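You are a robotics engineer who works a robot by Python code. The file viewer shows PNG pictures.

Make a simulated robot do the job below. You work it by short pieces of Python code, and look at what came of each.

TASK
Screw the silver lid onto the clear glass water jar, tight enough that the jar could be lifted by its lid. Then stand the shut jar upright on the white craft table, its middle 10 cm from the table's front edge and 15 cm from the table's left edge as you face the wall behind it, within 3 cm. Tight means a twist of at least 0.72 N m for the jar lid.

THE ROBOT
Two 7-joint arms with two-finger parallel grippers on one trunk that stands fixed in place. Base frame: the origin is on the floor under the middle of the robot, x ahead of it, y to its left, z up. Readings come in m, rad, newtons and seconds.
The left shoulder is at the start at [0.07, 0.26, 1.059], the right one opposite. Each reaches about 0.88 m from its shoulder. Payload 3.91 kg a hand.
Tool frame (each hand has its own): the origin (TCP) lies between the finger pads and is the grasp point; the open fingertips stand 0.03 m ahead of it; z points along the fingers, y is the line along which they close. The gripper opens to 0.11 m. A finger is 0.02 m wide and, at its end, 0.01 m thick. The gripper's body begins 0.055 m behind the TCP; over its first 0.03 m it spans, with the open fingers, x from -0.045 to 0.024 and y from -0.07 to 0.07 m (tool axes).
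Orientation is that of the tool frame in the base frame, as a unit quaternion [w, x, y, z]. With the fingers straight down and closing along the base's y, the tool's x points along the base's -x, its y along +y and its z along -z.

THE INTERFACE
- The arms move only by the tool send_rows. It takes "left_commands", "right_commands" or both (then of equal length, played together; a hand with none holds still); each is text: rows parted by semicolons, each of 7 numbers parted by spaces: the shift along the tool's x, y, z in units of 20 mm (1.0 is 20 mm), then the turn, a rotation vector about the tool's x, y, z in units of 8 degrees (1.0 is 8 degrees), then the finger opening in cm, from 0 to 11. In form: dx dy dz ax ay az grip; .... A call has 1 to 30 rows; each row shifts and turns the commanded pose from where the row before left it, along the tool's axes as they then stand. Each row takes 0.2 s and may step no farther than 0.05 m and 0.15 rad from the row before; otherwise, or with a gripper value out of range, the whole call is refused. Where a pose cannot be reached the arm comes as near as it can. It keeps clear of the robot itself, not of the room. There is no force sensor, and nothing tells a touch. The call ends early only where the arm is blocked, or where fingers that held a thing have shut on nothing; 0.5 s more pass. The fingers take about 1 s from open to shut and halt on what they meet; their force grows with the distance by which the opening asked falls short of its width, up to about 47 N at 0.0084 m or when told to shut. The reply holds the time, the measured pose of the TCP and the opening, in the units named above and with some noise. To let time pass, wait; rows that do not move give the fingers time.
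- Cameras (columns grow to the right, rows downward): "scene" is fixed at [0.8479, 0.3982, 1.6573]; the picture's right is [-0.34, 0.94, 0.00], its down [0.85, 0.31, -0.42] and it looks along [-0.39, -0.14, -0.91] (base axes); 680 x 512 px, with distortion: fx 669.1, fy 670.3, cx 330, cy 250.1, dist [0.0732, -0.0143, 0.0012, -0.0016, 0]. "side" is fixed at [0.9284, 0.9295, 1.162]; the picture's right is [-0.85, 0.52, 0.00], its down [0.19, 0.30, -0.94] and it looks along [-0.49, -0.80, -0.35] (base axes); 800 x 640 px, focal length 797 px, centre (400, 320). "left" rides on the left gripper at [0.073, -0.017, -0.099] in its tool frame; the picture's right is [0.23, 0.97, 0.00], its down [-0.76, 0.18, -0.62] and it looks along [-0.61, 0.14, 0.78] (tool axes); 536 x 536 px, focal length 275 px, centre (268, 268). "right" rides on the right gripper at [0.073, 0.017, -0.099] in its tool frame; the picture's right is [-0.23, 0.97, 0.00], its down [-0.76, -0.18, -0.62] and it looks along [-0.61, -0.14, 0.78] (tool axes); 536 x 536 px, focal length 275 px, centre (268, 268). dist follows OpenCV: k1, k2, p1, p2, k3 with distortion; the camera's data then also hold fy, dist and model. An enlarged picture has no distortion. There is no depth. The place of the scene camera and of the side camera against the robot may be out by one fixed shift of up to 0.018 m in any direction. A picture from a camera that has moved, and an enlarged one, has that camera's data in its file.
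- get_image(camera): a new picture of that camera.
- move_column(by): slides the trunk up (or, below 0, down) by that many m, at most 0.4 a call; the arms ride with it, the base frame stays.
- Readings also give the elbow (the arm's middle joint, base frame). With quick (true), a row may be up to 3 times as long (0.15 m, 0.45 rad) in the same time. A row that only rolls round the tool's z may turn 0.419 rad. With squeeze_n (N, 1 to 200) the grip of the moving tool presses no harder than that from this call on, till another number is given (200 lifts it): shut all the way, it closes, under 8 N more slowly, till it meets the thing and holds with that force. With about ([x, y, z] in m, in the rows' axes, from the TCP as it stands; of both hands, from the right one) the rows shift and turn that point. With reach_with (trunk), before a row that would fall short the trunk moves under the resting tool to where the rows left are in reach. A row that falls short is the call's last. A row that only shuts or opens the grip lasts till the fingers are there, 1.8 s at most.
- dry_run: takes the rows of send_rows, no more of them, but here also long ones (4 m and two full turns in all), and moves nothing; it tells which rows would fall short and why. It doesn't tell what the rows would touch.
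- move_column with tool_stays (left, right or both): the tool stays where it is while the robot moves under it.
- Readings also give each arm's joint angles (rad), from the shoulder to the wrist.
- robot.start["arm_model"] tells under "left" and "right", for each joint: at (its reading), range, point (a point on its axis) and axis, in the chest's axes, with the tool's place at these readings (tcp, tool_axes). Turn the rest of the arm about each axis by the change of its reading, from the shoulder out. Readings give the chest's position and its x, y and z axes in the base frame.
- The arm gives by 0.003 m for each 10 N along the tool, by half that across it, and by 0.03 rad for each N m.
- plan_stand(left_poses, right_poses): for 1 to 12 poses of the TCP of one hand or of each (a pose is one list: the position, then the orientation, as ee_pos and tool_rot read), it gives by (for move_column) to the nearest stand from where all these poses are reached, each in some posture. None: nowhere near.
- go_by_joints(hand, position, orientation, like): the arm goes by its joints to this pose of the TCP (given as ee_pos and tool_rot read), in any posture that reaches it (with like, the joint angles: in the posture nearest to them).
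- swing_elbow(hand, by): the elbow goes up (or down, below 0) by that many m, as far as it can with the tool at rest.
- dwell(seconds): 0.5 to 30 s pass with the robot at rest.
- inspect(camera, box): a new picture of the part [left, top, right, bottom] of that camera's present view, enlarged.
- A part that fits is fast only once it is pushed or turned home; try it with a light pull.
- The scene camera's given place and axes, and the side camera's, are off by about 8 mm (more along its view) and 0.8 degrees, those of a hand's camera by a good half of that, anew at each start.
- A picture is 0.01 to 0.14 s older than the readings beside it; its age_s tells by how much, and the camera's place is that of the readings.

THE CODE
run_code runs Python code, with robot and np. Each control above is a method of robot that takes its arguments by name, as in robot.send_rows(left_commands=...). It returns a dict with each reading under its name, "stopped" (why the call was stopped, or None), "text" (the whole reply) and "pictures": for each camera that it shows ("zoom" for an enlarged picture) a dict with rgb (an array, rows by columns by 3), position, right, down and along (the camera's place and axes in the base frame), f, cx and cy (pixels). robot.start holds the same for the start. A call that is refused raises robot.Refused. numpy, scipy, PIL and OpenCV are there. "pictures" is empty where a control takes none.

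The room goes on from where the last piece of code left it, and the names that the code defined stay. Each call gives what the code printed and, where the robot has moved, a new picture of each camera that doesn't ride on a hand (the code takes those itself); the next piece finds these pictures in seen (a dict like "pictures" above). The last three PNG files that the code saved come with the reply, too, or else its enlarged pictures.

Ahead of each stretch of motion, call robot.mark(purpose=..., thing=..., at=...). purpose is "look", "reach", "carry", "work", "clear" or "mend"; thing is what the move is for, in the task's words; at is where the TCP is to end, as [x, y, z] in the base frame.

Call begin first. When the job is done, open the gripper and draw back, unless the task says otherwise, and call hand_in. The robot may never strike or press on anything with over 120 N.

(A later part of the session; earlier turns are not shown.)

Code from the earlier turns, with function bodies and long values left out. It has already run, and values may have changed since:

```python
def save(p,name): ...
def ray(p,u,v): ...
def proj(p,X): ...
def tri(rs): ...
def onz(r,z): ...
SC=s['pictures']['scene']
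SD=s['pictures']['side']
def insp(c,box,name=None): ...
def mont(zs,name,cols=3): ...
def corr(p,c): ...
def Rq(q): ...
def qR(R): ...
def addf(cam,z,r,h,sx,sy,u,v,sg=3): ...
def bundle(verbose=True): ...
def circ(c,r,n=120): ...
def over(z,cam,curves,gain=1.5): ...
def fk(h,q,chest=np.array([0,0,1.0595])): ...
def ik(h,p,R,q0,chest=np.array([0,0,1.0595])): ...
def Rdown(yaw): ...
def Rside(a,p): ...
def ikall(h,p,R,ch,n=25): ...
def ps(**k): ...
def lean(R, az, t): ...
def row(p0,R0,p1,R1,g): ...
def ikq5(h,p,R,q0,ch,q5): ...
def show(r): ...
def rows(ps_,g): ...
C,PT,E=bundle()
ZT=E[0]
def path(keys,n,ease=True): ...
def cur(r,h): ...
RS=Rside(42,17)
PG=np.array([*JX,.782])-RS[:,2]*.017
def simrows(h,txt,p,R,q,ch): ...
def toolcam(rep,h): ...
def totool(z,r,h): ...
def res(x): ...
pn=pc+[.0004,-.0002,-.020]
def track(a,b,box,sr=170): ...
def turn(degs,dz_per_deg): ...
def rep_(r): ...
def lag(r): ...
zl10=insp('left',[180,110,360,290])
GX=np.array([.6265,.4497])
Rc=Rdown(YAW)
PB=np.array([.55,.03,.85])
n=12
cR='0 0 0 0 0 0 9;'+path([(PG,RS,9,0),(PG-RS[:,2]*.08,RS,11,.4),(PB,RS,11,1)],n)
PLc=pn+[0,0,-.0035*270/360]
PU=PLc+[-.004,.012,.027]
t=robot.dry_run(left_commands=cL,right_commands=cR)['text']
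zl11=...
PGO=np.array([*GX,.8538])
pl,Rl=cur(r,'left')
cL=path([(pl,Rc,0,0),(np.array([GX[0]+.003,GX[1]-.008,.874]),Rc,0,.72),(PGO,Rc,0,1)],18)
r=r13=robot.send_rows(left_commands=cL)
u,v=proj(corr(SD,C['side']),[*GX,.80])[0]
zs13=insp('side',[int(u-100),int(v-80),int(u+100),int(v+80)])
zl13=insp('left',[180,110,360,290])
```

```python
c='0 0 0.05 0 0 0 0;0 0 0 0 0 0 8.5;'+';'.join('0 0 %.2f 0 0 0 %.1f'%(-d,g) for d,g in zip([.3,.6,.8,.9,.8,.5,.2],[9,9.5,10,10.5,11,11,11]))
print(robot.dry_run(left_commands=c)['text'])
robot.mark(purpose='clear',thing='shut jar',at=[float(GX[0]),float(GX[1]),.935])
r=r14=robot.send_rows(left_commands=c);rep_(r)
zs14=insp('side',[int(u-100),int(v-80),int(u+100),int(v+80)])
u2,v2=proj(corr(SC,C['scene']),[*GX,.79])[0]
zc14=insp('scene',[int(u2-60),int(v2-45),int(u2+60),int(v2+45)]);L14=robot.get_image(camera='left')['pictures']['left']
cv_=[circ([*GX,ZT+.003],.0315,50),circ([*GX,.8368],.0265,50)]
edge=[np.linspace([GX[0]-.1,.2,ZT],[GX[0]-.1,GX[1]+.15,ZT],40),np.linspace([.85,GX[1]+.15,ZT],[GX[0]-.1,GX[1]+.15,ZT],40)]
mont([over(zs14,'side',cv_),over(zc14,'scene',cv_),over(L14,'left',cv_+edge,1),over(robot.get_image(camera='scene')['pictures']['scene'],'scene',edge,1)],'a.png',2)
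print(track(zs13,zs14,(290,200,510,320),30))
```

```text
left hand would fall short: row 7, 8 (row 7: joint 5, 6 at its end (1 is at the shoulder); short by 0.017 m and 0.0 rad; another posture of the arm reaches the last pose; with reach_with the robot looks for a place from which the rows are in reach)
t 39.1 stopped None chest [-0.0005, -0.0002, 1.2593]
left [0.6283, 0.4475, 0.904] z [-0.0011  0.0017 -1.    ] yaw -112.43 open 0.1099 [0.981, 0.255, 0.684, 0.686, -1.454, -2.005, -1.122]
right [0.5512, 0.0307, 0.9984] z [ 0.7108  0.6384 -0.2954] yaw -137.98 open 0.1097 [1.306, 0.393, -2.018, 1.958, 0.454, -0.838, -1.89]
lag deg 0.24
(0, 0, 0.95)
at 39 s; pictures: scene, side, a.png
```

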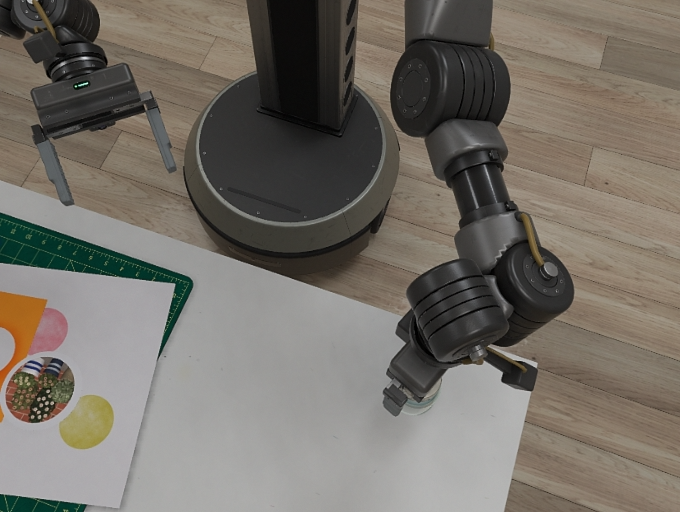

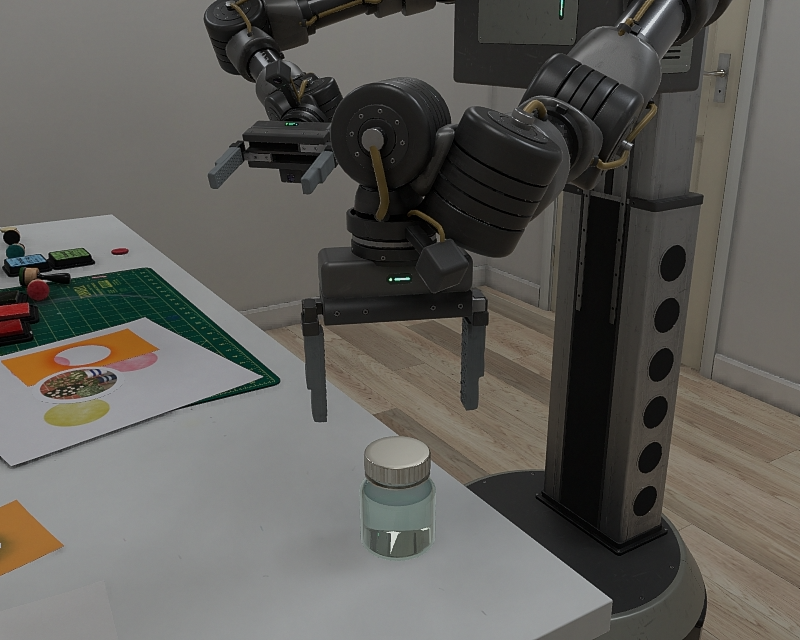

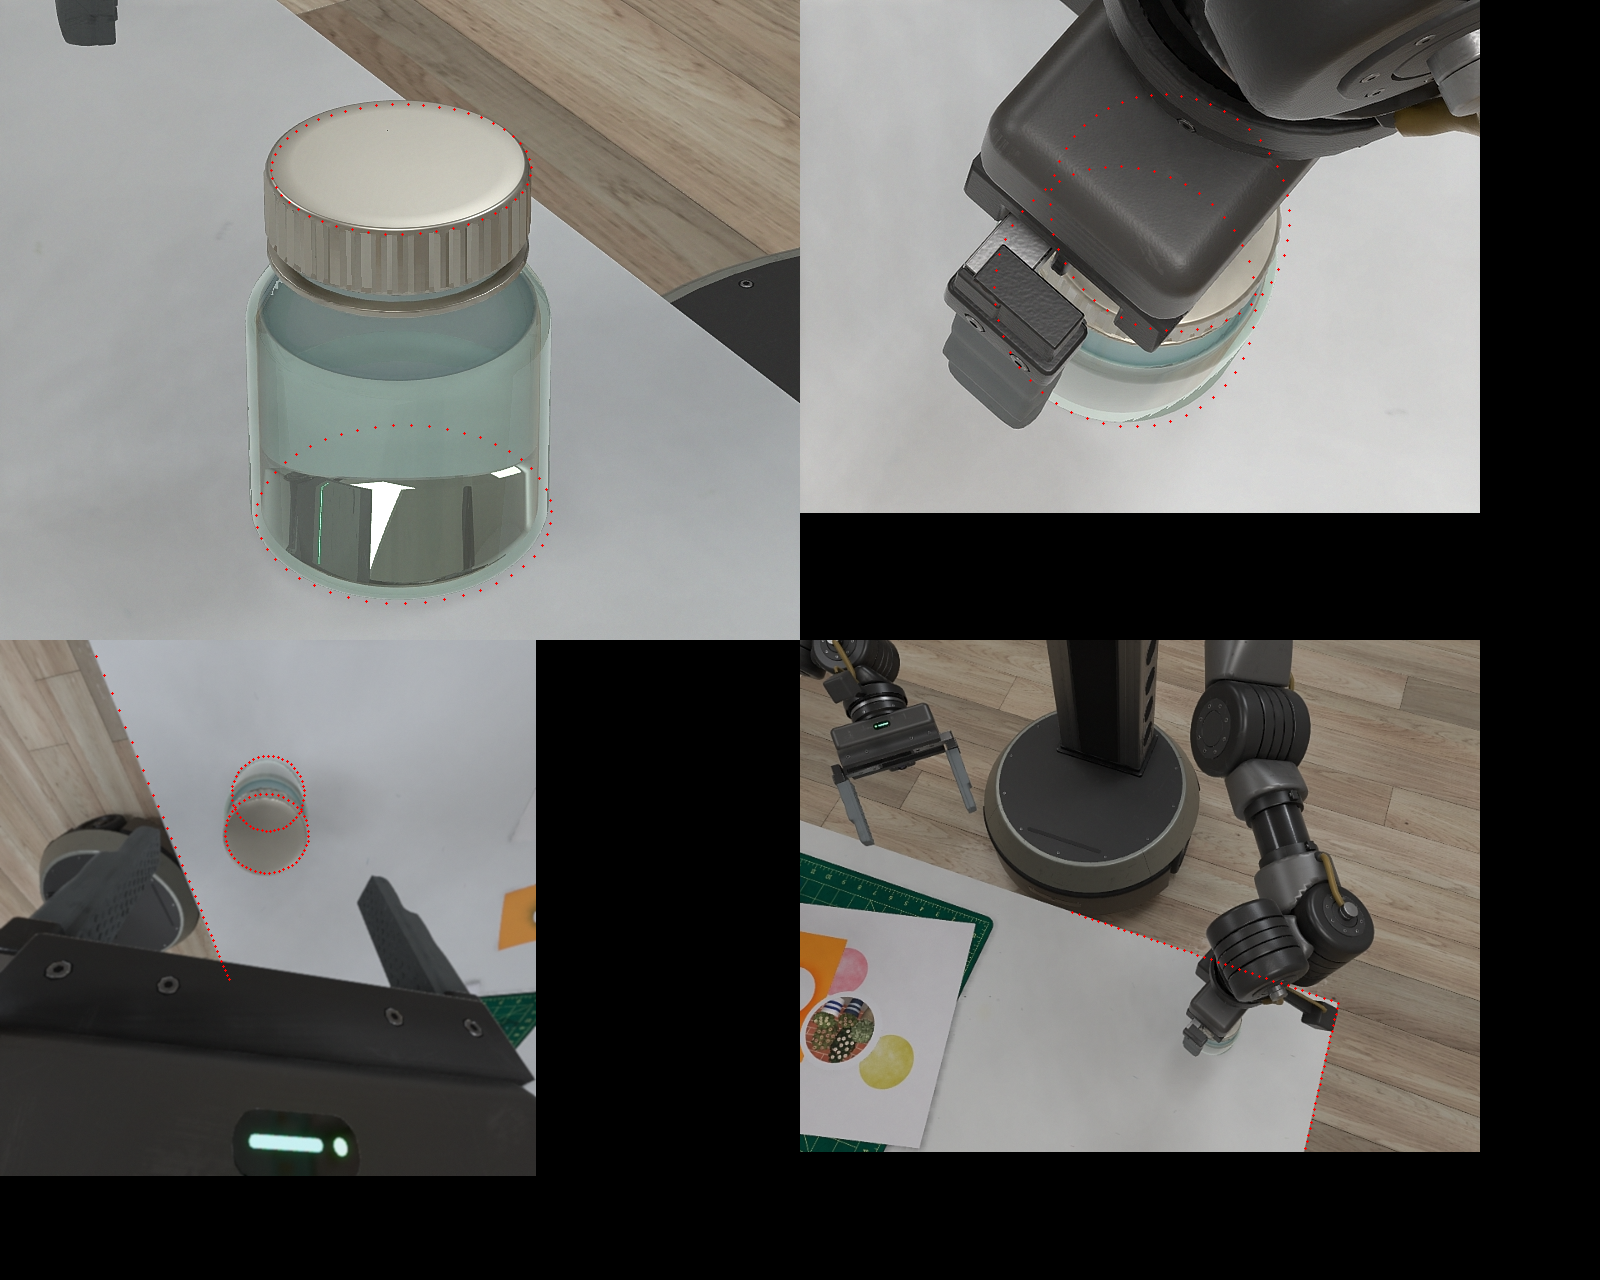

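```python
print(r14['text'][:400])
robot.mark(purpose='clear',thing='shut jar',at=[.628,.448,.985])
r=r15=robot.move_column(by=0.08);show(r)
zs15=insp('side',[int(u-100),int(v-80),int(u+100),int(v+80)],'a.png');print(track(zs14,zs15,(290,200,510,320),30))
```

```text
t: 39.1
left_ee_pos: [0.6283, 0.4475, 0.904]
left_tool_rot: [-0.001, 0.831, 0.556, 0.0]
left_opening: 0.1099
left_joint angles: [0.981, 0.255, 0.684, 0.686, -1.454, -2.005, -1.122]
left_elbow: [0.3832, 0.3731, 1.0797]
left hand out of reach, approached as far as the arm can: row 7 (row 7: joint 5, 6 at its end (1 is at the shoulder); short by 0.016 m and 0.0 rad)
right_ee_pos: [0.5512, 0.0307, 0.9
t 40.7 stopped None chest [0.0008, -0.0, 1.3389]
left [0.6279, 0.4482, 0.9837] z [-0.0039  0.0022 -1.    ] yaw -112.43 open 0.1099 [0.984, 0.255, 0.688, 0.682, -1.457, -2.009, -1.119]
right [0.5513, 0.0307, 1.0773] z [ 0.7108  0.6384 -0.2954] yaw -137.98 open 0.1097 [1.304, 0.394, -2.011, 1.96, 0.449, -0.838, -1.89]
(0, 0, 0.98)
at 41 s; pictures: scene, side, a.png
```

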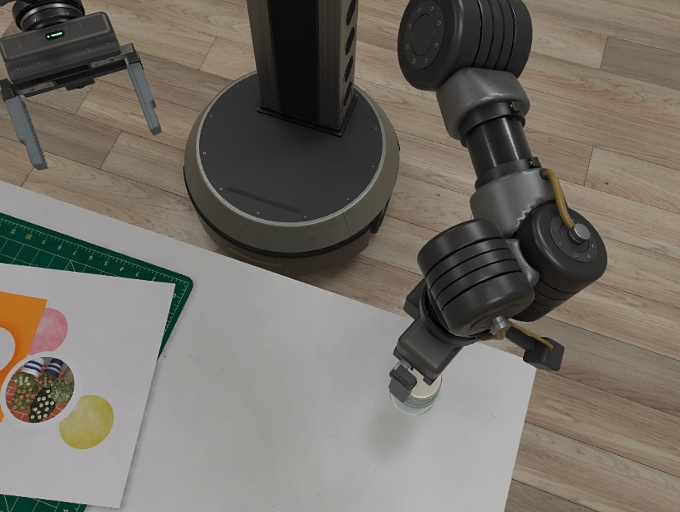

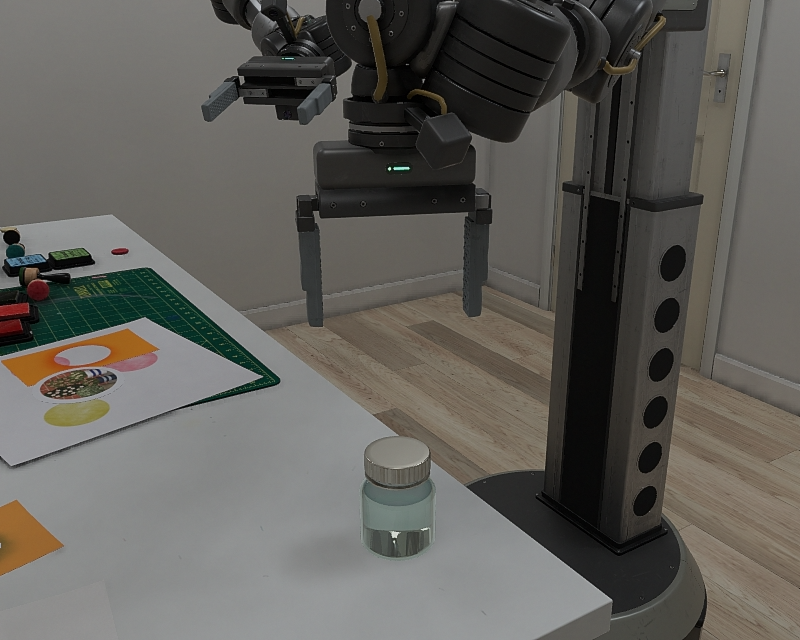

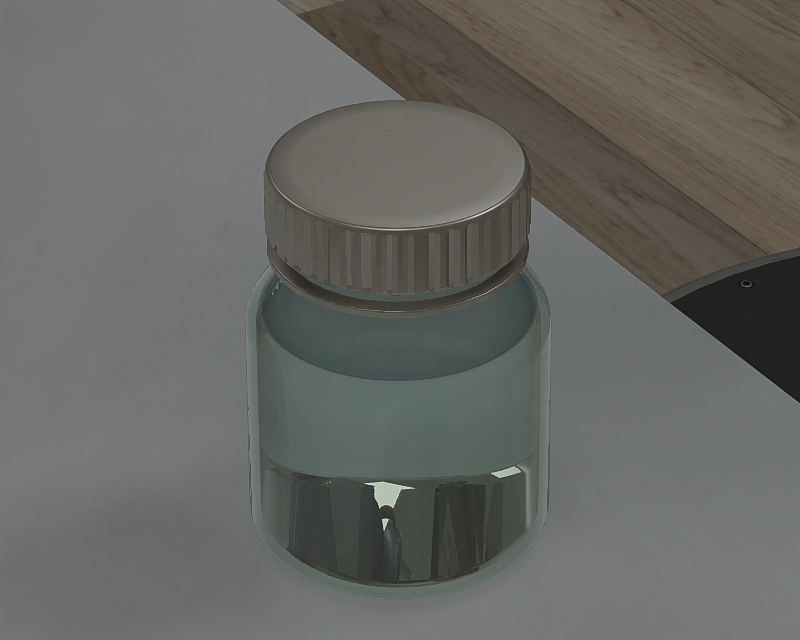

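Request:
hand_in()

```text
Handed in.
```

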